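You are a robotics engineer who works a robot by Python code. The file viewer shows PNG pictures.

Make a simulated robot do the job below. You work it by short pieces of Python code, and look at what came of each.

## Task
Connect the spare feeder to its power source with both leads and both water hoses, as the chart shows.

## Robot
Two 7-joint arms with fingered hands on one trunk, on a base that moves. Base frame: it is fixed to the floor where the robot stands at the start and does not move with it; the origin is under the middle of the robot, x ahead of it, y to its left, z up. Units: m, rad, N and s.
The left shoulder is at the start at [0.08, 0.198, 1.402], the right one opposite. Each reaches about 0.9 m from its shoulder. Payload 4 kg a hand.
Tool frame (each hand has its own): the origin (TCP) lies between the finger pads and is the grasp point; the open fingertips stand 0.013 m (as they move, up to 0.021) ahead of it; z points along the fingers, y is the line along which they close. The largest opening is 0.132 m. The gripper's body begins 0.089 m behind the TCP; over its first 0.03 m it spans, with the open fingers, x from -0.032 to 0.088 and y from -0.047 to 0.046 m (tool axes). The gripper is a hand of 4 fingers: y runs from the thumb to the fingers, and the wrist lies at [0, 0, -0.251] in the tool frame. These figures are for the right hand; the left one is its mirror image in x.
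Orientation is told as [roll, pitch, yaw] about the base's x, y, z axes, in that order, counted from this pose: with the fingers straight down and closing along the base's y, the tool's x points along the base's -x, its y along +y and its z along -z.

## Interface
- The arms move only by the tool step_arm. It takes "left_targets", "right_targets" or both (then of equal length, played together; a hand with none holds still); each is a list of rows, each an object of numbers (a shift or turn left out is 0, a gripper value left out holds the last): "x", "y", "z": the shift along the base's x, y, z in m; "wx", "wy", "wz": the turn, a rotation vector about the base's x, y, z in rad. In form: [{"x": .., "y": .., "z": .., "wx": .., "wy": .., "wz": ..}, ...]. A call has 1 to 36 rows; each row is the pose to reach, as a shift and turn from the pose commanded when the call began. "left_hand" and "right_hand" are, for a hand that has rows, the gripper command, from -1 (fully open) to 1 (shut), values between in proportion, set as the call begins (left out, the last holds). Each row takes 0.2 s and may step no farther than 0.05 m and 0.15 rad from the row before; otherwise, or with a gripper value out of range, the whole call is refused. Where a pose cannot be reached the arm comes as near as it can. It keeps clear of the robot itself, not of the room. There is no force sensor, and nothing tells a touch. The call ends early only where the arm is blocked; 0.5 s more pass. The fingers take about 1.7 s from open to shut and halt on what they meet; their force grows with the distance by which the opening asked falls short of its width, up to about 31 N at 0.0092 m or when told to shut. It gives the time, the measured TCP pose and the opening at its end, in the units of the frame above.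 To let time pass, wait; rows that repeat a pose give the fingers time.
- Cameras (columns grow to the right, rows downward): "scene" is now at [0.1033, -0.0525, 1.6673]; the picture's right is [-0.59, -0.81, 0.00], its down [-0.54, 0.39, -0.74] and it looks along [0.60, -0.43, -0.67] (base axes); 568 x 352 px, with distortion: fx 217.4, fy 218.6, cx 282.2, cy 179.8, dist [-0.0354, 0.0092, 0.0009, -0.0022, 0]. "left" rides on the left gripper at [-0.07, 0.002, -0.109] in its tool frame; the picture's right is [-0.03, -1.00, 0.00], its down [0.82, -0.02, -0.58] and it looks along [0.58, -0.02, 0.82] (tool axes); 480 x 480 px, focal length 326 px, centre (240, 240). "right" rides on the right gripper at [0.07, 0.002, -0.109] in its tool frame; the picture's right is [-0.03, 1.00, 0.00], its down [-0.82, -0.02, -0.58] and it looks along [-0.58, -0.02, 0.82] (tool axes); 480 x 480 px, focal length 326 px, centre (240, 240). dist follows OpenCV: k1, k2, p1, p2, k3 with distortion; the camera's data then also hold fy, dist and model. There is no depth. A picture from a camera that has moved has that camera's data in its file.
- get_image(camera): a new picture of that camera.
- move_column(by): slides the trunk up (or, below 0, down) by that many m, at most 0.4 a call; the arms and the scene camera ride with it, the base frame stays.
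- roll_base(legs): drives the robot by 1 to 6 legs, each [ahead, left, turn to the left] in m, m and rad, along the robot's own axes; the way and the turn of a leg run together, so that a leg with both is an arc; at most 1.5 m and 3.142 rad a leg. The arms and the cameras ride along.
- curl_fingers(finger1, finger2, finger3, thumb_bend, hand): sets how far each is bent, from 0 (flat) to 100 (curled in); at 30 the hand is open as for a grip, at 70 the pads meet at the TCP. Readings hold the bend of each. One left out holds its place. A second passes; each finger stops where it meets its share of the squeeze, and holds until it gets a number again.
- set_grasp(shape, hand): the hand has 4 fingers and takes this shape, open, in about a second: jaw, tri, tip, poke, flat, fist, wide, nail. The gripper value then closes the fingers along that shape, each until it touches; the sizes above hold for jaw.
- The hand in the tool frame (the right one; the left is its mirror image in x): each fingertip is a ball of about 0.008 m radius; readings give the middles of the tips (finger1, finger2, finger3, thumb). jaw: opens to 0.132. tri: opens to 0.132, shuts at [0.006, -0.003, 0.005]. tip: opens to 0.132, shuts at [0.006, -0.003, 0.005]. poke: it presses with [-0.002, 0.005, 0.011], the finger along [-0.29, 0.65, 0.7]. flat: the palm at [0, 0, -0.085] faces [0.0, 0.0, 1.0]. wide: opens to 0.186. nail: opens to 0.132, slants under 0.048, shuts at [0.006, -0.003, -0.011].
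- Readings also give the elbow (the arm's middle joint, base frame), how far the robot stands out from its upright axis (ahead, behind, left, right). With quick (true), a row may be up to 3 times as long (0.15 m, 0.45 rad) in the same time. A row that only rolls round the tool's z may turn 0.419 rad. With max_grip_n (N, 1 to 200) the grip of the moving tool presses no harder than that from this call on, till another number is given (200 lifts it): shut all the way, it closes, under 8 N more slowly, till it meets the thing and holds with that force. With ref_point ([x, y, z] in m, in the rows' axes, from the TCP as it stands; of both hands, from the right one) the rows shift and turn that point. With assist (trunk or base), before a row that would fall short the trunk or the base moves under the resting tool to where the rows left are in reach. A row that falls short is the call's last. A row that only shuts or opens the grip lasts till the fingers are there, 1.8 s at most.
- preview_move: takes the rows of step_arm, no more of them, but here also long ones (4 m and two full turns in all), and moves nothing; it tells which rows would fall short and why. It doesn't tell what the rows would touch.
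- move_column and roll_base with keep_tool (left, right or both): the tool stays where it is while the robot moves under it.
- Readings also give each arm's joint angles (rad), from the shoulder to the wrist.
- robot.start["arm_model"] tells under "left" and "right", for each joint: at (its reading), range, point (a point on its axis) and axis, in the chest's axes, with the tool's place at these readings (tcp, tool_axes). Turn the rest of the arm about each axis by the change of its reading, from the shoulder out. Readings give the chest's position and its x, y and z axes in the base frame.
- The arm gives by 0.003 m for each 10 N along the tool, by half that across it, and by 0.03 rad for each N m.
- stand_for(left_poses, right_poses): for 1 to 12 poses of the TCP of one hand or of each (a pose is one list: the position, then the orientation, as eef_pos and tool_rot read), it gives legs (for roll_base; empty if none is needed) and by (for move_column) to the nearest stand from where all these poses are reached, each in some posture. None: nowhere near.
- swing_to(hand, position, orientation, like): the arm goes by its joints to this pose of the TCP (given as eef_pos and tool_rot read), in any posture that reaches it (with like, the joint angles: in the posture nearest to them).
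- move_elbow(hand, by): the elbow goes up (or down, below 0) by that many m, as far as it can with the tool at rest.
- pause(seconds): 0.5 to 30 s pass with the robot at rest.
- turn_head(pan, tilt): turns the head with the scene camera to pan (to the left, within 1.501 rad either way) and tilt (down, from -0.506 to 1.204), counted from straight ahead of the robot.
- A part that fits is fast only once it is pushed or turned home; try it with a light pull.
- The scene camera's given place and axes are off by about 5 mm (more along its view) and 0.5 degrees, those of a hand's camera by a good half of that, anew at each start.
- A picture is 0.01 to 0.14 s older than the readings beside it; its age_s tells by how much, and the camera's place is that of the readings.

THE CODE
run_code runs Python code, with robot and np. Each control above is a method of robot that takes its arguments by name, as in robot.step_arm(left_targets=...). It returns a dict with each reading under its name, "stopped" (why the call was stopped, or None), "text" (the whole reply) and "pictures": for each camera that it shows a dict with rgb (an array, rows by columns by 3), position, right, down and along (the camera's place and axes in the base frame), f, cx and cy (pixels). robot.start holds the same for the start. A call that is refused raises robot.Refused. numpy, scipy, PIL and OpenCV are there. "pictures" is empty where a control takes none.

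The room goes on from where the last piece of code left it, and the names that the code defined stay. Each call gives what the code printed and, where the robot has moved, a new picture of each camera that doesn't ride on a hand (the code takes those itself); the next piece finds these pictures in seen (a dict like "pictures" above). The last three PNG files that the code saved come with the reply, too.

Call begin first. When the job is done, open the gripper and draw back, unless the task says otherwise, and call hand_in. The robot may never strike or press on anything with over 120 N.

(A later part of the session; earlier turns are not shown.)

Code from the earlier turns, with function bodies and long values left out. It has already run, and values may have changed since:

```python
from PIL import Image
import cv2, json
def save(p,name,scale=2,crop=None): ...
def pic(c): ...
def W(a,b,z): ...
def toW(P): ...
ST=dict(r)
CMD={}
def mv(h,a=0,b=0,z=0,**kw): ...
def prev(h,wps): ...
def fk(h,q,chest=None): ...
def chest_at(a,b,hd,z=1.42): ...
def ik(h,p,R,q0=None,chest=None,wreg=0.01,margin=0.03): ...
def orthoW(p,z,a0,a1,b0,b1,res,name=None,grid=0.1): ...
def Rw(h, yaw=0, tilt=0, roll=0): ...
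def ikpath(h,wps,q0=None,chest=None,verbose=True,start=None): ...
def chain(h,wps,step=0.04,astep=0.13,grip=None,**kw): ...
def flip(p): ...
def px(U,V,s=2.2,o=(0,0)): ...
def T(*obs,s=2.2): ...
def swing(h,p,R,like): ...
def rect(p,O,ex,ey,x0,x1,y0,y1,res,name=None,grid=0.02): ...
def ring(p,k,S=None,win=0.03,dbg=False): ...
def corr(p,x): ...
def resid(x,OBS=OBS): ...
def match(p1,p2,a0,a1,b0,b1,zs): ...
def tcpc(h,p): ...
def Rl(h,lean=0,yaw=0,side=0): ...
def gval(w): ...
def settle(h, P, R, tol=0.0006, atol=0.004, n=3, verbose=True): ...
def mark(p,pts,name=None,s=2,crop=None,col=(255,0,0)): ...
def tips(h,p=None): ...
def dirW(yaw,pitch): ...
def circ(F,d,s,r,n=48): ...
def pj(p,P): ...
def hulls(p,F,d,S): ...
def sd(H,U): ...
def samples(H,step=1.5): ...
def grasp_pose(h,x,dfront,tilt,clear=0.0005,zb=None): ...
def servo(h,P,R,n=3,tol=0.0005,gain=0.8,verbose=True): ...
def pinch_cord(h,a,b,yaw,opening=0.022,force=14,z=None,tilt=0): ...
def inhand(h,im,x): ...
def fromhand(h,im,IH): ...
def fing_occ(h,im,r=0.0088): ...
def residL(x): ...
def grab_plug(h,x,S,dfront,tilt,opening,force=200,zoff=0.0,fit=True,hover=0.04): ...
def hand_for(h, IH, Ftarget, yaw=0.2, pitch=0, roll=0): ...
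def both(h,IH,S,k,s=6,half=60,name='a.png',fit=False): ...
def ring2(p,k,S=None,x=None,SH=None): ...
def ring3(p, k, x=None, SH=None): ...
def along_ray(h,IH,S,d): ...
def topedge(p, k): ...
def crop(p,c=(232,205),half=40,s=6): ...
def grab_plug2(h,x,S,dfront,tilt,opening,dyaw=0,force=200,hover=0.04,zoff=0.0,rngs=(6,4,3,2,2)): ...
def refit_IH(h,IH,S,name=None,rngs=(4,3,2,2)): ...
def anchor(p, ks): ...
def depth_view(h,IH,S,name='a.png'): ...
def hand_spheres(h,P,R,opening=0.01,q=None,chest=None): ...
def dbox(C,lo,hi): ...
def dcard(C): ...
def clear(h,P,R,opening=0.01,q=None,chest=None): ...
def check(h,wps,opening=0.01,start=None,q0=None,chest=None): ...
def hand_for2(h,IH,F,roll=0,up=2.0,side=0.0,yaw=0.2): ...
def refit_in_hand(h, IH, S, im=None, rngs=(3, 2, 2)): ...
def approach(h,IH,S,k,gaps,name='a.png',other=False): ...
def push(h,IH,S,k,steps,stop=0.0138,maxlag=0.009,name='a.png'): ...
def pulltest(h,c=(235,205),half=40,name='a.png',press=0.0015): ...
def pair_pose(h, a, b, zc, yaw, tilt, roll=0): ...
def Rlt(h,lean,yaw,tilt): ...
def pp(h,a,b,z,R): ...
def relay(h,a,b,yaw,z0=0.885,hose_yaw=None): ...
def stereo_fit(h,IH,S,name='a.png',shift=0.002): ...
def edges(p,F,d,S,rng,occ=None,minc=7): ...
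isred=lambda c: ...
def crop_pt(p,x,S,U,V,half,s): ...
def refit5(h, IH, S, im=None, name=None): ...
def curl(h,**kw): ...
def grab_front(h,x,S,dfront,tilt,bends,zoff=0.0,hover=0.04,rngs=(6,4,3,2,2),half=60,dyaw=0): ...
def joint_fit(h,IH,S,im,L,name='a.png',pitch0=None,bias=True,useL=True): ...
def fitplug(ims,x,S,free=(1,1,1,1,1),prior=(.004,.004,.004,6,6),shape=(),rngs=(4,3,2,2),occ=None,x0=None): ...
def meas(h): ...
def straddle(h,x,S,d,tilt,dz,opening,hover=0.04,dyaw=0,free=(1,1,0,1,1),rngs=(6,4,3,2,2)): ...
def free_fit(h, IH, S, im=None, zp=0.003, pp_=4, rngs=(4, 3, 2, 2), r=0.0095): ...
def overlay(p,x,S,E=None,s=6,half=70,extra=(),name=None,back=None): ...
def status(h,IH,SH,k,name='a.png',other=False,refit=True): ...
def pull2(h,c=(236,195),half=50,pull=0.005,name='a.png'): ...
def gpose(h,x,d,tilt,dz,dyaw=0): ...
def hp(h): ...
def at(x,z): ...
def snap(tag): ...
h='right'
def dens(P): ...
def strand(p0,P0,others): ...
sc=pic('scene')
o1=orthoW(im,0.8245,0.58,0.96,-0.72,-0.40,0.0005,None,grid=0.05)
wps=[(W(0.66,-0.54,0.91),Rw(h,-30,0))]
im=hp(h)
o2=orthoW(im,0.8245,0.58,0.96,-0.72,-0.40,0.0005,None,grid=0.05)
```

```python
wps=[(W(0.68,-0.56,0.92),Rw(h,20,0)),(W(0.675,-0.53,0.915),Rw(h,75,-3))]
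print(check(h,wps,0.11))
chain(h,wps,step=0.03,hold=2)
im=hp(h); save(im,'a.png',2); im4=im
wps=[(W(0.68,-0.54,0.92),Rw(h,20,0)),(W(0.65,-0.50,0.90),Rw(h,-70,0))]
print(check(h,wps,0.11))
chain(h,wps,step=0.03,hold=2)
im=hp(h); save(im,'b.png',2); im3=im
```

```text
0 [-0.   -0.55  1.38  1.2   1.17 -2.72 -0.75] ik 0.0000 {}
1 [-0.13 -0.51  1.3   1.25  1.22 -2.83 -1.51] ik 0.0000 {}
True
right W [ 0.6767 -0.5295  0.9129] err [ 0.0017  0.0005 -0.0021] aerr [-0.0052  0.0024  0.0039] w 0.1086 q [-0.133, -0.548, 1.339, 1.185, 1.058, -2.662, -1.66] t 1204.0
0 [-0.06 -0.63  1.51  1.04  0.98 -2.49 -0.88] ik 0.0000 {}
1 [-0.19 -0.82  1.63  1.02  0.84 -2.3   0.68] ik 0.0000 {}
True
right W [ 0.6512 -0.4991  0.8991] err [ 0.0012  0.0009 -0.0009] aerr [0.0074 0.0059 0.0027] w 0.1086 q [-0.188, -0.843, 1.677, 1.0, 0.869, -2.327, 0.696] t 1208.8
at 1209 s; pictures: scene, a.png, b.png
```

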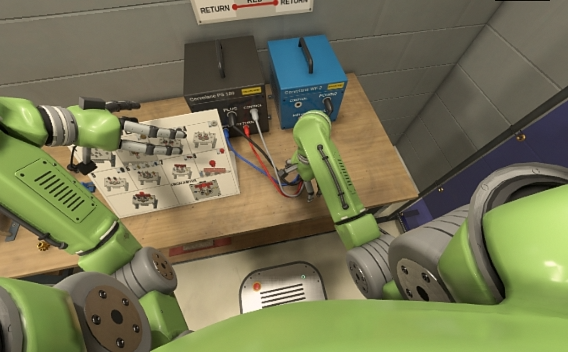

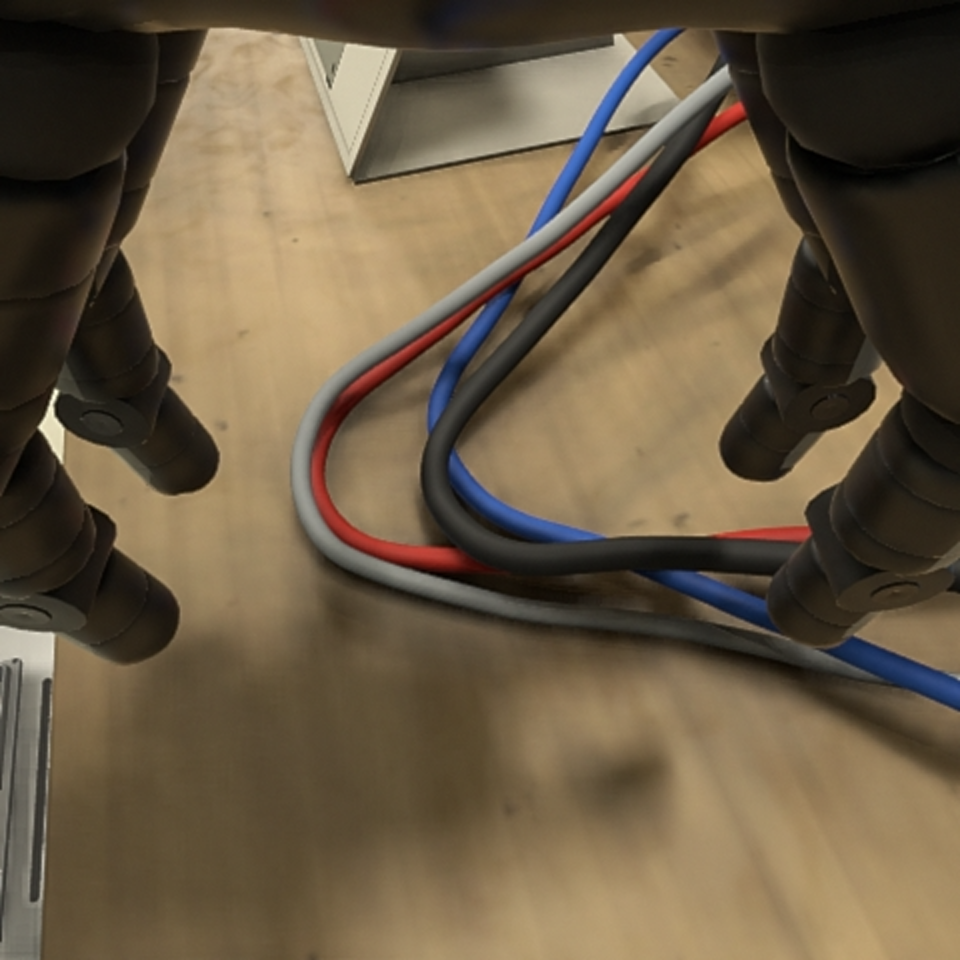

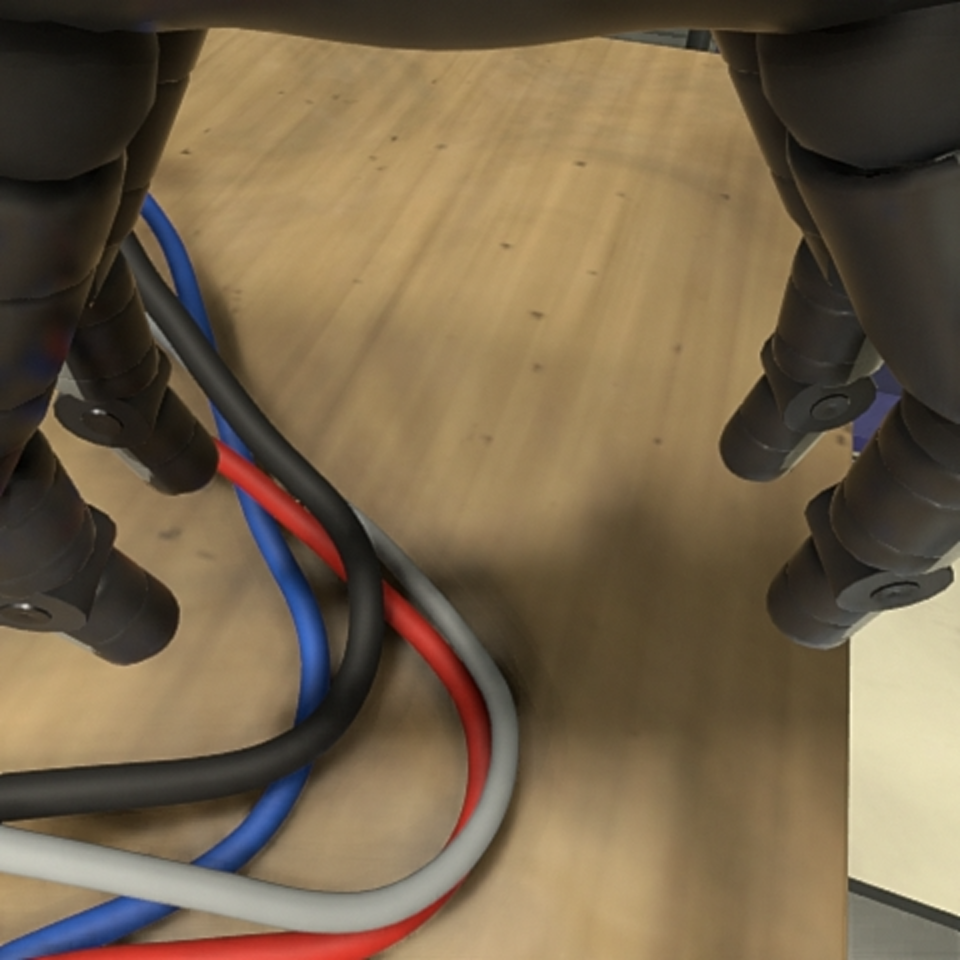

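```python
G4=[(728,80),(650,148),(560,228),(480,285),(400,340),(345,378),(315,420),(300,470),(308,515),(335,552),(380,572),(450,592),(530,612),(620,622),(700,633)]
R4=[(640,180),(560,245),(480,300),(400,360),(350,396),(326,435),(317,475),(325,510),(350,536),(400,556),(470,562)]
print('grey'); strand(im3,[(20,851),(120,872),(220,895),(300,910),(360,910),(420,888),(465,850),(495,800),(505,745),(497,690),(465,645),(420,590),(380,545)],[(im4,G4)])
print('red'); strand(im3,[(200,955),(340,946),(400,928),(470,800),(477,740),(465,690),(430,640),(395,605)],[(im4,R4)])
```

```text
grey
(20, 851) (array([ 0.7115, -0.4225,  0.872 ]), np.float64(0.3))
(120, 872) (array([ 0.6959, -0.4247,  0.865 ]), np.float64(0.4))
(220, 895) (array([ 0.679 , -0.4268,  0.8575]), np.float64(0.1))
(300, 910) (array([ 0.6645, -0.4292,  0.8525]), np.float64(0.3))
(360, 910) (array([ 0.654 , -0.4328,  0.848 ]), np.float64(0.2))
(420, 888) (array([ 0.6444, -0.4401,  0.843 ]), np.float64(0.4))
(465, 850) (array([ 0.6378, -0.45  ,  0.839 ]), np.float64(0.2))
(495, 800) (array([ 0.6346, -0.4621,  0.836 ]), np.float64(0.2))
(505, 745) (array([ 0.6358, -0.4731,  0.843 ]), np.float64(0.1))
(497, 690) (array([ 0.6422, -0.4878,  0.832 ]), np.float64(0.2))
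(465, 645) (array([ 0.6544, -0.4974,  0.83  ]), np.float64(0.2))
(420, 590) (array([ 0.6723, -0.5088,  0.83  ]), np.float64(0.3))
(380, 545) (array([ 0.6624, -0.4821,  0.91  ]), np.float64(0.3))
red
(200, 955) (array([ 0.6841, -0.4146,  0.837 ]), np.float64(0.2))
(340, 946) (array([ 0.6577, -0.4249,  0.8325]), np.float64(0.1))
(400, 928) (array([ 0.6474, -0.4317,  0.8255]), np.float64(0.2))
(470, 800) (array([ 0.6403, -0.4604,  0.835 ]), np.float64(0.1))
(477, 740) (array([ 0.6436, -0.4754,  0.827 ]), np.float64(0.1))
(465, 690) (array([ 0.6503, -0.4854,  0.831 ]), np.float64(0.2))
(430, 640) (array([ 0.6532, -0.4771,  0.887 ]), np.float64(0.2))
(395, 605) (array([ 0.6596, -0.478 ,  0.8965]), np.float64(0.1))
at 1209 s; pictures: none, as the robot has not moved
```

```python
R=Rw(h,-76,0); P=np.array([0.631,-0.474])
wps=[(W(*P,0.88),R),(W(*P,0.853),R)]
print(check(h,wps,0.02))
chain(h,wps[:1],step=0.02,grip=gval(0.02),hold=6,max_grip_n=200)
chain(h,wps[1:],step=0.008,hold=2)
im=hp(h); save(im,'a.png',2)
print([np.round(toW(t),4) for t in tips(h,im)])
```

```text
0 [-0.28 -0.88  1.61  1.08  0.83 -2.28  0.86] ik 0.0000 {'bench': (0.046, 'finger')}
1 [-0.28 -0.85  1.53  1.08  0.77 -2.19  0.81] ik 0.0000 {'bench': (0.019, 'finger')}
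True
right W [ 0.6307 -0.4734  0.8775] err [-0.0003  0.0006 -0.0025] aerr [ 0.0032 -0.0002  0.0064] w 0.0181 q [-0.284, -0.915, 1.653, 1.047, 0.799, -2.231, 0.829] t 1210.9
right W [ 0.6326 -0.4742  0.8509] err [ 0.0016 -0.0002 -0.0021] aerr [ 0.0032 -0.0002  0.0084] w 0.0205 q [-0.284, -0.874, 1.574, 1.035, 0.75, -2.152, 0.778] t 1212.2
[array([ 0.6445, -0.4541,  0.8456]), array([ 0.6524, -0.4883,  0.8456]), array([ 0.6181, -0.4972,  0.8458]), array([ 0.6085, -0.4619,  0.8464])]
at 1212 s; pictures: scene, a.png
```

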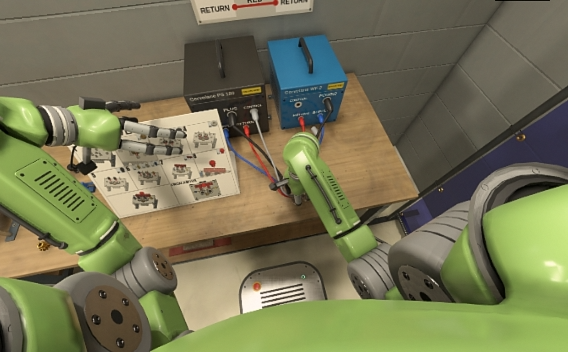

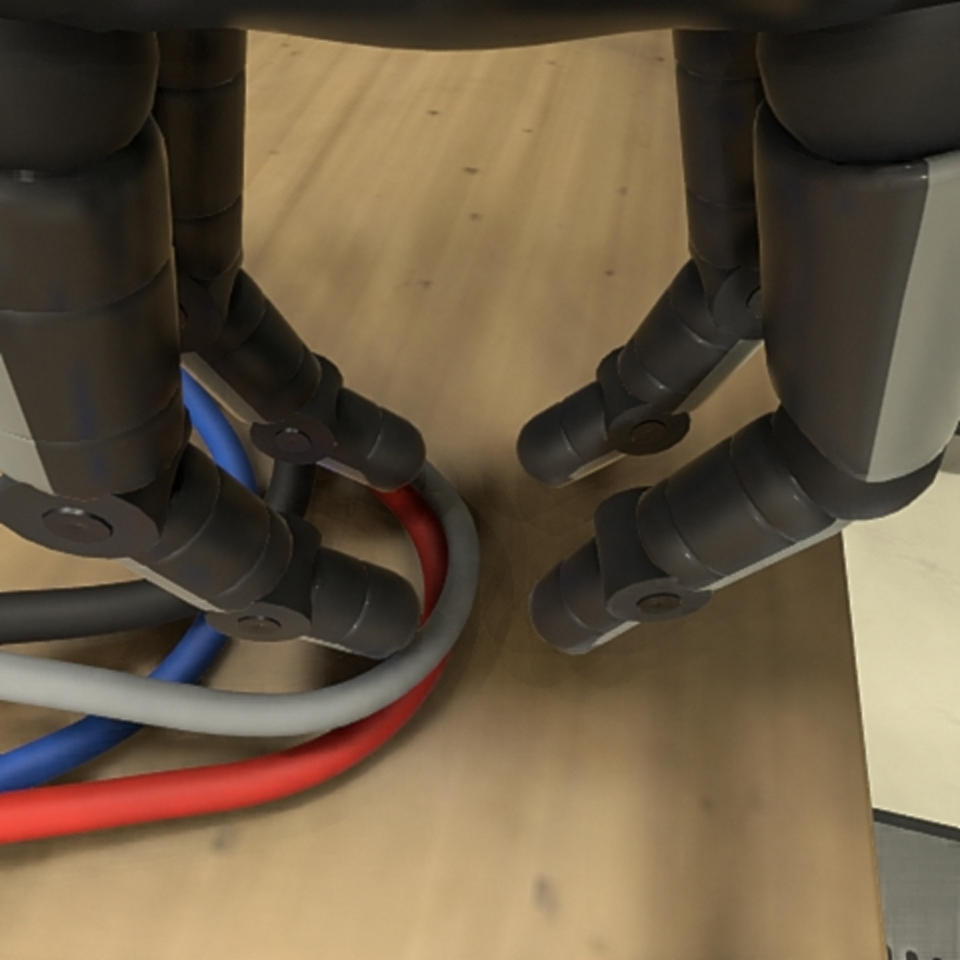

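```python
os_=[]
for da,db,dz in [(0.002,0.0,-0.007),(-0.002,-0.007,-0.002),(-0.004,-0.008,-0.002)]:
    mv(h,da,db,dz,step=0.002,hold=2)
    im=hp(h); os_.append(crop(im,(220,290),110,3)); print([np.round(toW(t),4) for t in tips(h,im)])
Image.fromarray(np.hstack(os_)).save('a.png')
```

```text
right W [ 0.6339 -0.474   0.8439] err [ 0.0009  0.     -0.0021] aerr [ 0.0032 -0.0002  0.0064] w 0.0206 q [-0.283, -0.857, 1.55, 1.026, 0.737, -2.128, 0.763] t 1213.5
[array([ 0.6473, -0.4539,  0.8383]), array([ 0.6552, -0.4881,  0.8384]), array([ 0.6209, -0.4971,  0.8385]), array([ 0.6113, -0.4617,  0.839 ])]
right W [ 0.6334 -0.4803  0.8415] err [ 0.0024  0.0007 -0.0025] aerr [ 0.0032 -0.0002  0.0064] w 0.0209 q [-0.265, -0.873, 1.546, 1.042, 0.733, -2.122, 0.742] t 1214.8
[array([ 0.6446, -0.4585,  0.838 ]), array([ 0.6525, -0.4927,  0.8379]), array([ 0.6183, -0.5017,  0.838 ]), array([ 0.6086, -0.4664,  0.8387])]
right W [ 0.6286 -0.4875  0.8421] err [0.0016 0.0015 0.0001] aerr [ 0.0032 -0.0002  0.0064] w 0.0203 q [-0.241, -0.897, 1.543, 1.066, 0.731, -2.117, 0.716] t 1216.4
[array([ 0.6422, -0.4666,  0.835 ]), array([ 0.6495, -0.5021,  0.8361]), array([ 0.615 , -0.5104,  0.836 ]), array([ 0.6055, -0.4751,  0.8366])]
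at 1216 s; pictures: scene, a.png
```

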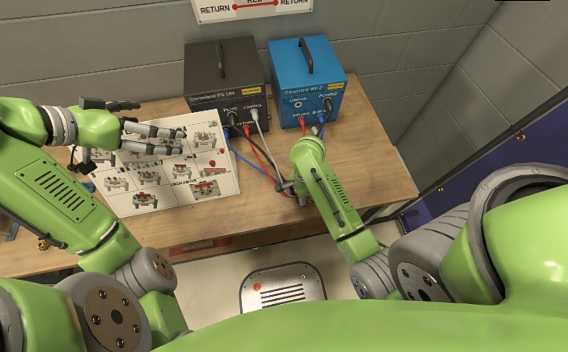

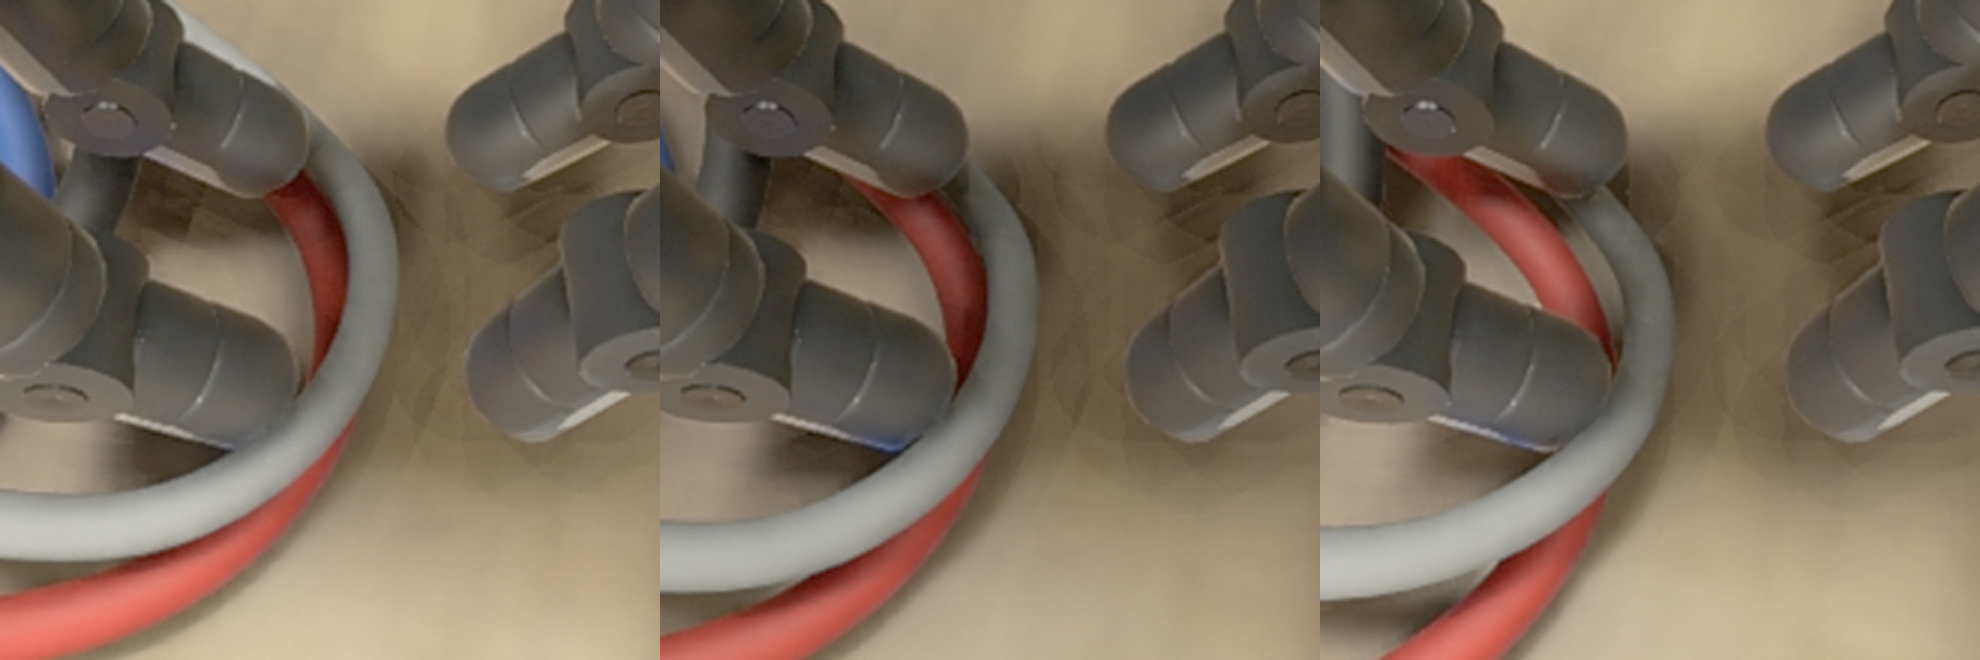

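```python
def about(h,Pw,yaw,tilt,loc,**kw):
    R=Rw(h,yaw,tilt); return chain(h,[(W(*Pw)-R@np.array(loc),R)],**kw)
print(ST['right_fingertips'])
loc=np.array(ST['right_fingertips'][0])
cur=toW(CMD[h][0]+CMD[h][1]@loc); print(cur)
os_=[]
about(h,cur+[0.001,0.004,0.003],-60,0,loc,step=0.003,astep=0.06,hold=2)
im=hp(h); os_.append(crop(im,(220,290),110,3)); print([np.round(toW(t),4) for t in tips(h,im)])
about(h,cur+[0.001,0.004,0.003],-60,-6,loc,step=0.003,astep=0.04,hold=2)
im=hp(h); os_.append(crop(im,(220,290),110,3)); print([np.round(toW(t),4) for t in tips(h,im)])
Image.fromarray(np.hstack(os_)).save('a.png'); save(im,'b.png',2)
```

```text
[[0.0178, 0.0189, 0.0063], [-0.0184, 0.0172, 0.0051], [-0.0179, -0.0183, 0.0051], [0.0187, -0.0188, 0.0047]]
[ 0.641  -0.4672  0.8357]
right W [ 0.6364 -0.489   0.8438] err [ 0.0019 -0.001  -0.0012] aerr [0.0038 0.0034 0.0002] w 0.0208 q [-0.234, -0.841, 1.515, 1.061, 0.756, -2.155, 0.457] t 1217.9
[array([ 0.6443, -0.4641,  0.8381]), array([ 0.6617, -0.4963,  0.8375]), array([ 0.6307, -0.5137,  0.8376]), array([ 0.612 , -0.4822,  0.8382])]
right W [ 0.6369 -0.4888  0.8431] err [ 0.0021 -0.0003 -0.    ] aerr [ 0.0057 -0.0013  0.0048] w 0.0213 q [-0.155, -0.815, 1.527, 1.007, 0.873, -2.182, 0.407] t 1219.1
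[array([ 0.6435, -0.464 ,  0.8399]), array([ 0.6609, -0.4959,  0.8356]), array([ 0.63  , -0.5134,  0.8355]), array([ 0.6112, -0.4823,  0.8398])]
at 1219 s; pictures: scene, a.png, b.png
```

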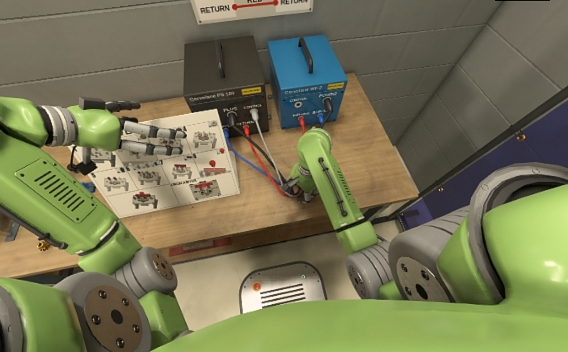

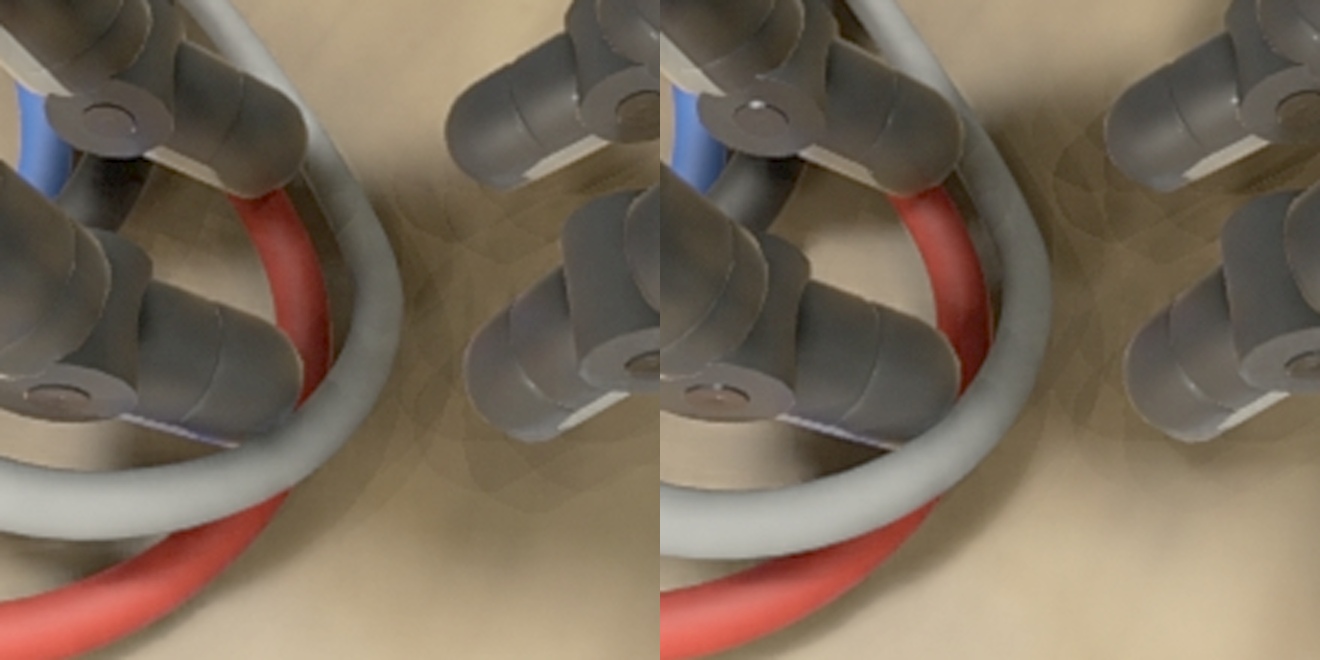

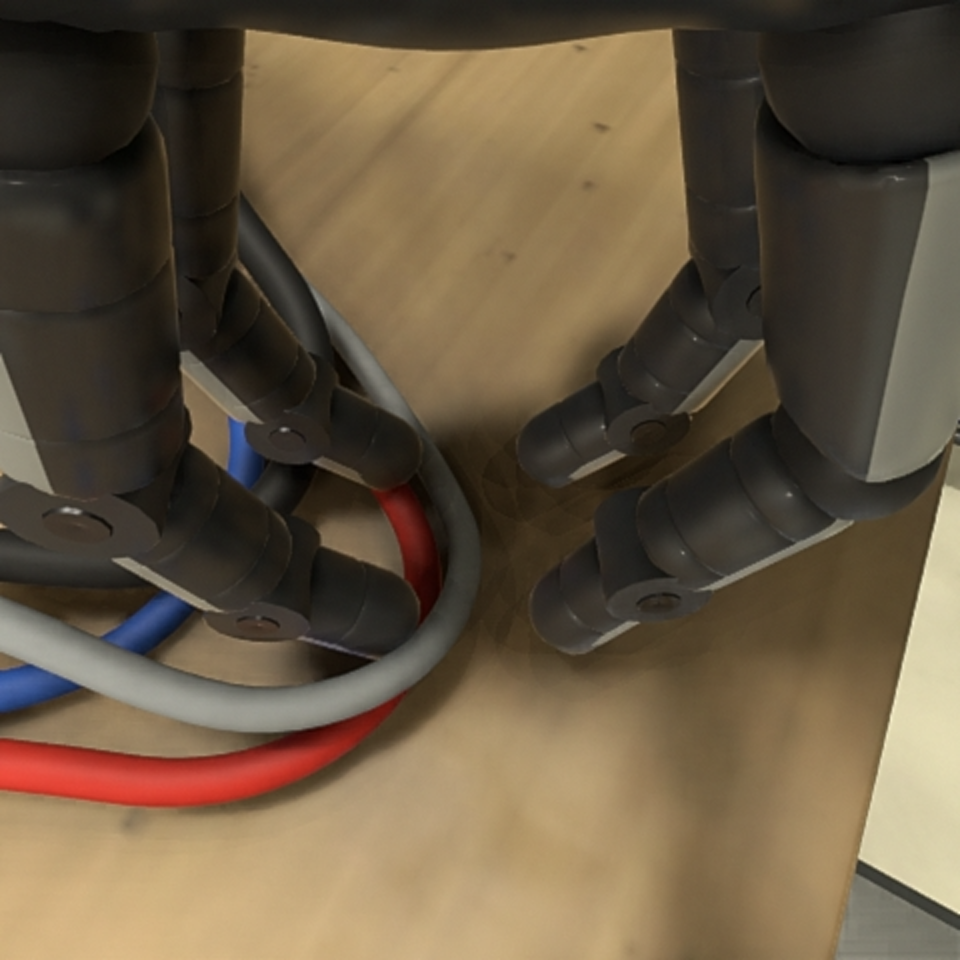

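```python
cur=toW(CMD[h][0]+CMD[h][1]@loc); print(cur)
os_=[]
for d,tl in [((0,-0.001,-0.0015),-11),((-0.001,-0.005,-0.003),-12),((-0.002,-0.012,-0.0035),-13)]:
    about(h,cur+d,-60,tl,loc,step=0.002,astep=0.04,hold=2)
    im=hp(h); os_.append(crop(im,(220,290),110,3)); print([np.round(toW(t),4) for t in tips(h,im)])
Image.fromarray(np.hstack(os_)).save('a.png')
```

```text
[ 0.642  -0.4632  0.8387]
right W [ 0.639  -0.4901  0.8437] err [ 0.004  -0.0003  0.0037] aerr [ 0.0104 -0.0099  0.0025] w 0.0209 q [-0.089, -0.78, 1.538, 0.944, 0.97, -2.213, 0.375] t 1220.6
[array([ 0.644 , -0.4649,  0.841 ]), array([ 0.6611, -0.4964,  0.8336]), array([ 0.6301, -0.5138,  0.8333]), array([ 0.6117, -0.4831,  0.8408])]
right W [ 0.6378 -0.4911  0.8443] err [0.0038 0.0028 0.0061] aerr [ 0.0143 -0.0154  0.0068] w 0.0211 q [-0.065, -0.782, 1.538, 0.942, 0.993, -2.218, 0.351] t 1221.8
[array([ 0.6431, -0.4661,  0.8419]), array([ 0.6616, -0.4962,  0.8342]), array([ 0.6295, -0.5149,  0.8331]), array([ 0.6109, -0.4844,  0.8414])]
right W [ 0.6366 -0.4961  0.843 ] err [0.0036 0.0048 0.0057] aerr [ 0.0159 -0.0189  0.0075] w 0.0212 q [-0.035, -0.78, 1.539, 0.935, 1.016, -2.227, 0.328] t 1223.3
[array([ 0.6423, -0.4707,  0.842 ]), array([ 0.6611, -0.4998,  0.8339]), array([ 0.6287, -0.5193,  0.8325]), array([ 0.6101, -0.4891,  0.8412])]
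at 1223 s; pictures: scene, a.png
```

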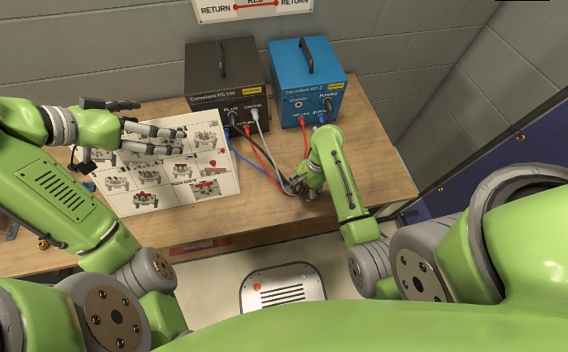

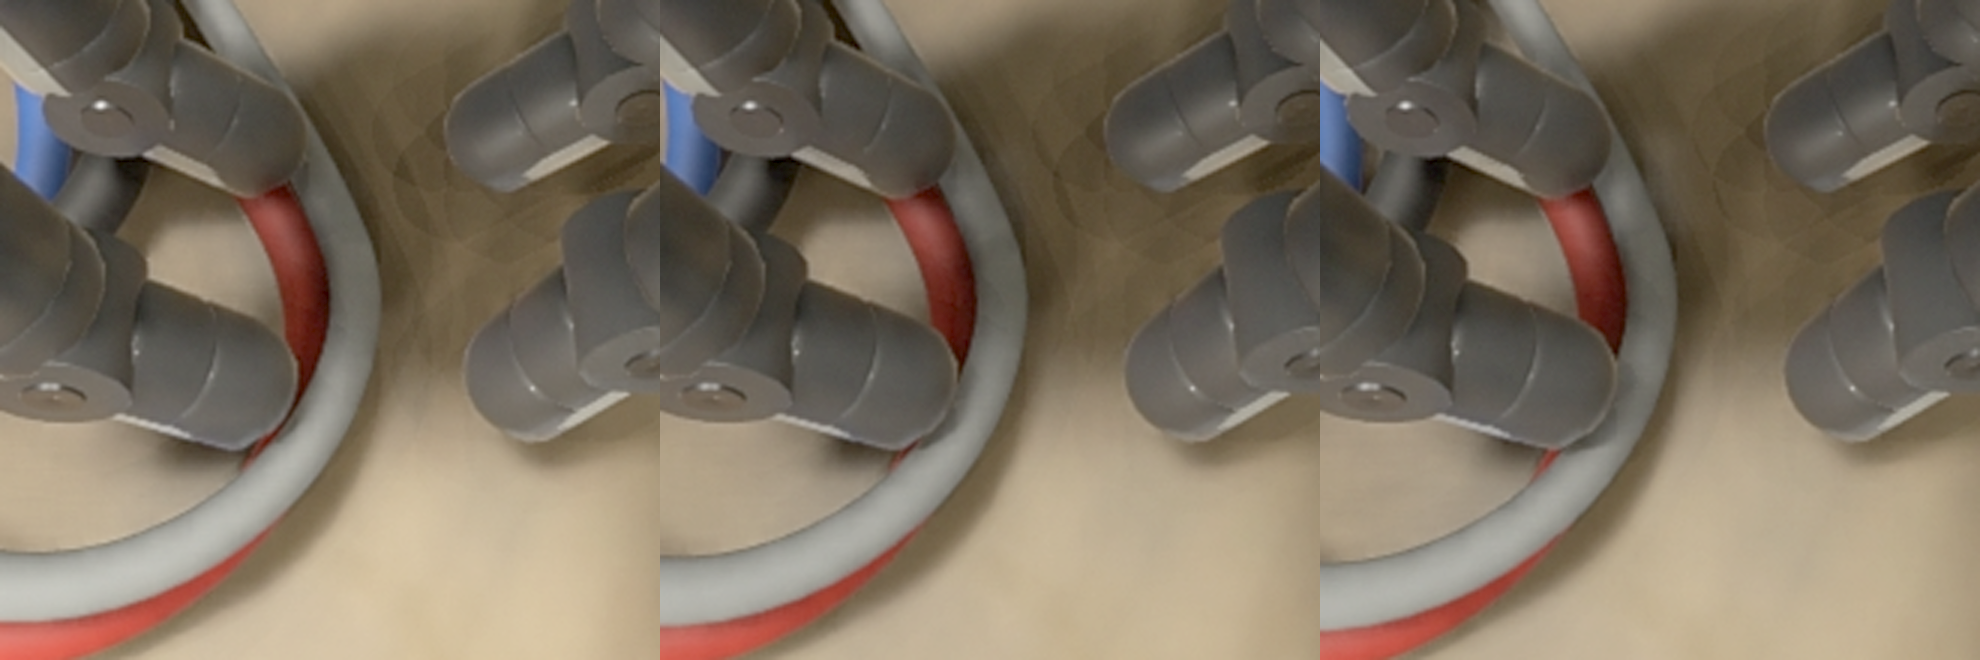

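```python
os_=[]
mv(h,0.002,0.004,0.008,step=0.002,hold=2)
im=hp(h); os_.append(crop(im,(220,290),110,3)); print([np.round(toW(t),4) for t in tips(h,im)])
cur=toW(CMD[h][0]+CMD[h][1]@loc); print(cur)
about(h,cur+[0,0,-0.002],-60,-7,loc,step=0.002,astep=0.04,hold=2)
im=hp(h); os_.append(crop(im,(220,290),110,3)); print([np.round(toW(t),4) for t in tips(h,im)])
Image.fromarray(np.hstack(os_)).save('a.png')
o=orthoW(im,0.828,0.60,0.71,-0.55,-0.43,0.00015,None,grid=0.02)
for t in tips(h,im):
    t=toW(t); cv2.circle(o,(int((-0.43-t[1])/0.00015),int((0.71-t[0])/0.00015)),int(0.008/0.00015),(255,255,0),1)
Image.fromarray(o).save('c.png')
```

```text
right W [ 0.6349 -0.4945  0.8438] err [-0.0001  0.0024 -0.0015] aerr [0.008  0.0024 0.0077] w 0.0203 q [-0.049, -0.771, 1.553, 0.908, 1.021, -2.248, 0.36] t 1225.2
[array([ 0.6423, -0.4716,  0.8435]), array([ 0.6575, -0.5046,  0.8363]), array([ 0.6286, -0.5204,  0.8348]), array([ 0.6101, -0.49  ,  0.8438])]
[ 0.642  -0.4712  0.8432]
right W [ 0.637  -0.4966  0.8444] err [ 0.0022  0.     -0.0009] aerr [0.0091 0.0019 0.0058] w 0.0215 q [-0.115, -0.817, 1.543, 0.99, 0.901, -2.203, 0.382] t 1226.8
[array([ 0.6419, -0.4733,  0.8418]), array([ 0.6608, -0.5041,  0.8367]), array([ 0.6284, -0.5227,  0.8367]), array([ 0.6096, -0.4917,  0.8419])]
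at 1227 s; pictures: scene, a.png, c.png
```

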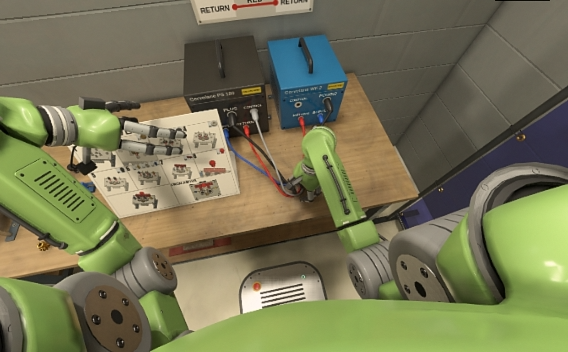

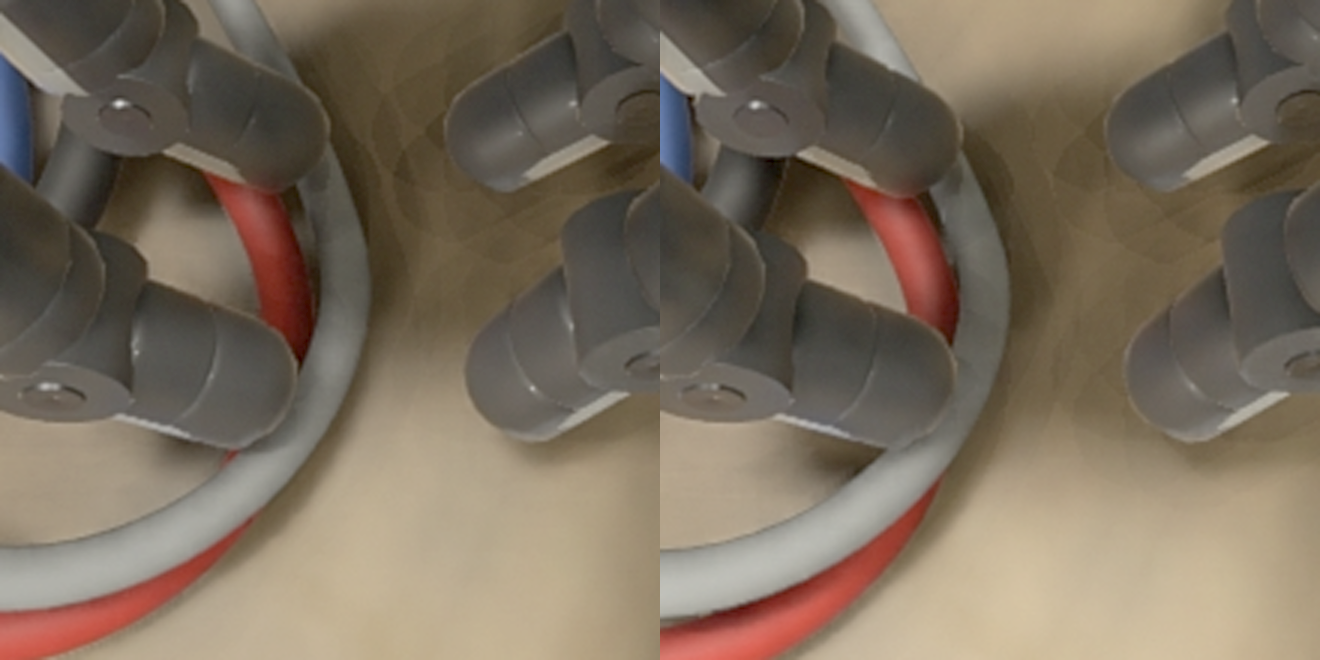

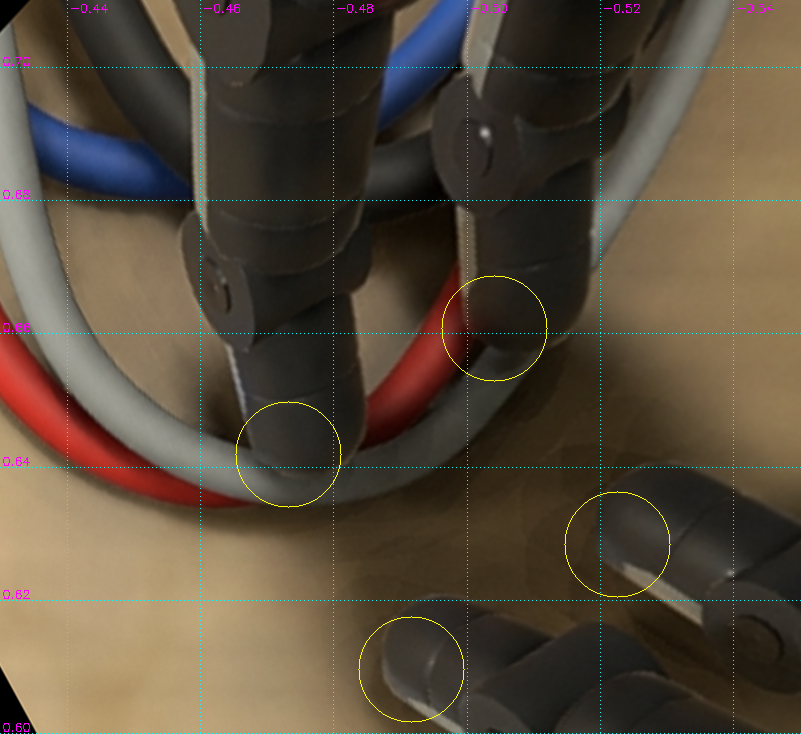

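```python
cur=toW(CMD[h][0]+CMD[h][1]@loc); print(cur)
os_=[]
for d,tl in [((-0.001,-0.0035,0.001),-9),((-0.002,-0.006,0.001),-14),((-0.003,-0.016,0.0),-14)]:
    about(h,cur+d,-60,tl,loc,step=0.002,astep=0.04,hold=2)
    im=hp(h); os_.append(crop(im,(220,290),110,3)); print([np.round(toW(t),4) for t in tips(h,im)])
Image.fromarray(np.hstack(os_)).save('a.png')
```

```text
[ 0.642  -0.4712  0.8412]
right W [ 0.6363 -0.4997  0.8445] err [ 0.0023  0.0005 -0.0011] aerr [0.0051 0.003  0.0092] w 0.0211 q [-0.084, -0.808, 1.552, 0.965, 0.942, -2.222, 0.367] t 1227.9
[array([ 0.6404, -0.475 ,  0.842 ]), array([ 0.6582, -0.5059,  0.8357]), array([ 0.6269, -0.5242,  0.8358]), array([ 0.6082, -0.4934,  0.8422])]
right W [ 0.634  -0.502   0.8439] err [ 0.0009  0.0009 -0.0001] aerr [0.005  0.0007 0.0017] w 0.0211 q [-0.019, -0.775, 1.562, 0.897, 1.037, -2.257, 0.344] t 1229.2
[array([ 0.6407, -0.478 ,  0.843 ]), array([ 0.658 , -0.5085,  0.8337]), array([ 0.6265, -0.5266,  0.8337]), array([ 0.6083, -0.4962,  0.8432])]
right W [ 0.6348 -0.5109  0.8428] err [ 0.0027  0.002  -0.0002] aerr [ 0.0068 -0.0005  0.0052] w 0.0202 q [0.01, -0.775, 1.559, 0.899, 1.042, -2.265, 0.316] t 1231.1
[array([ 0.6411, -0.4866,  0.8429]), array([ 0.6582, -0.517 ,  0.832 ]), array([ 0.627 , -0.5351,  0.8335]), array([ 0.6088, -0.5048,  0.8429])]
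at 1231 s; pictures: scene, a.png
```

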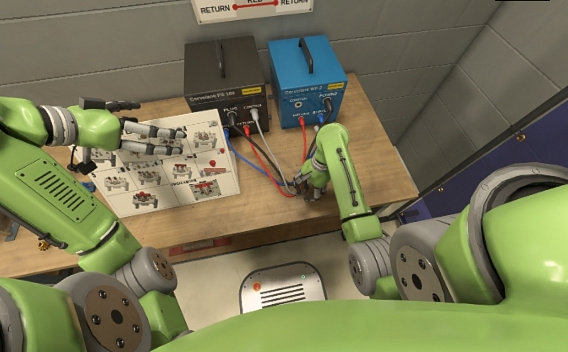

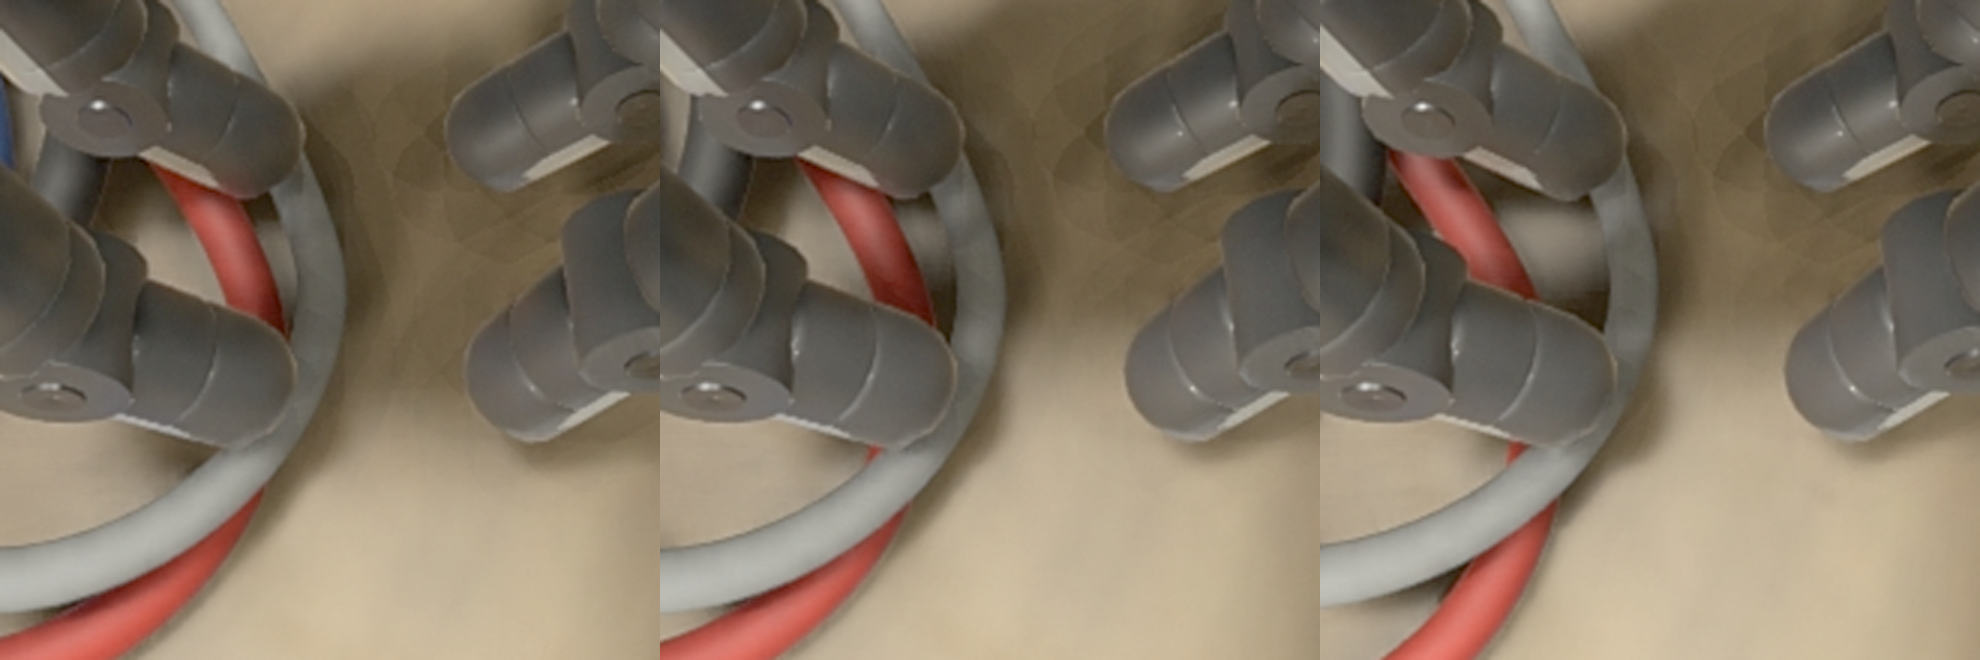

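```python
cur=toW(CMD[h][0]+CMD[h][1]@loc); print(cur)
os_=[]
for d,tl in [((0.001,-0.012,-0.002),-14),((0.004,-0.024,-0.004),-11),((0.008,-0.036,-0.008),-5)]:
    about(h,cur+d,-60,tl,loc,step=0.003,astep=0.04,hold=2)
    im=hp(h); os_.append(crop(im,(220,290),110,3)); print([np.round(toW(t),4) for t in tips(h,im)])
Image.fromarray(np.hstack(os_)).save('a.png'); save(im,'b.png',2)
```

```text
[ 0.639  -0.4872  0.8412]
right W [ 0.6354 -0.5237  0.8429] err [0.0023 0.0011 0.0019] aerr [ 0.011  -0.0037  0.005 ] w 0.0209 q [0.049, -0.768, 1.555, 0.895, 1.045, -2.274, 0.283] t 1232.8
[array([ 0.6405, -0.4976,  0.8417]), array([ 0.6575, -0.5285,  0.8329]), array([ 0.6266, -0.5462,  0.8322]), array([ 0.6082, -0.516 ,  0.8417])]
right W [ 0.638  -0.5352  0.8411] err [0.002  0.0016 0.0011] aerr [ 0.0129 -0.0061  0.0099] w 0.0205 q [0.052, -0.778, 1.536, 0.941, 0.986, -2.251, 0.253] t 1234.3
[array([ 0.6448, -0.5096,  0.8411]), array([ 0.6623, -0.5406,  0.8337]), array([ 0.6313, -0.5586,  0.8332]), array([ 0.6126, -0.5281,  0.8408])]
right W [ 0.6422 -0.5452  0.8409] err [0.0024 0.0032 0.003 ] aerr [ 0.0081 -0.0045  0.0075] w 0.0205 q [0.016, -0.81, 1.506, 1.025, 0.86, -2.196, 0.239] t 1235.9
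[array([ 0.6485, -0.5212,  0.8363]), array([ 0.6665, -0.552 ,  0.8316]), array([ 0.6351, -0.5707,  0.8323]), array([ 0.6162, -0.5396,  0.8361])]
at 1236 s; pictures: scene, a.png, b.png
```

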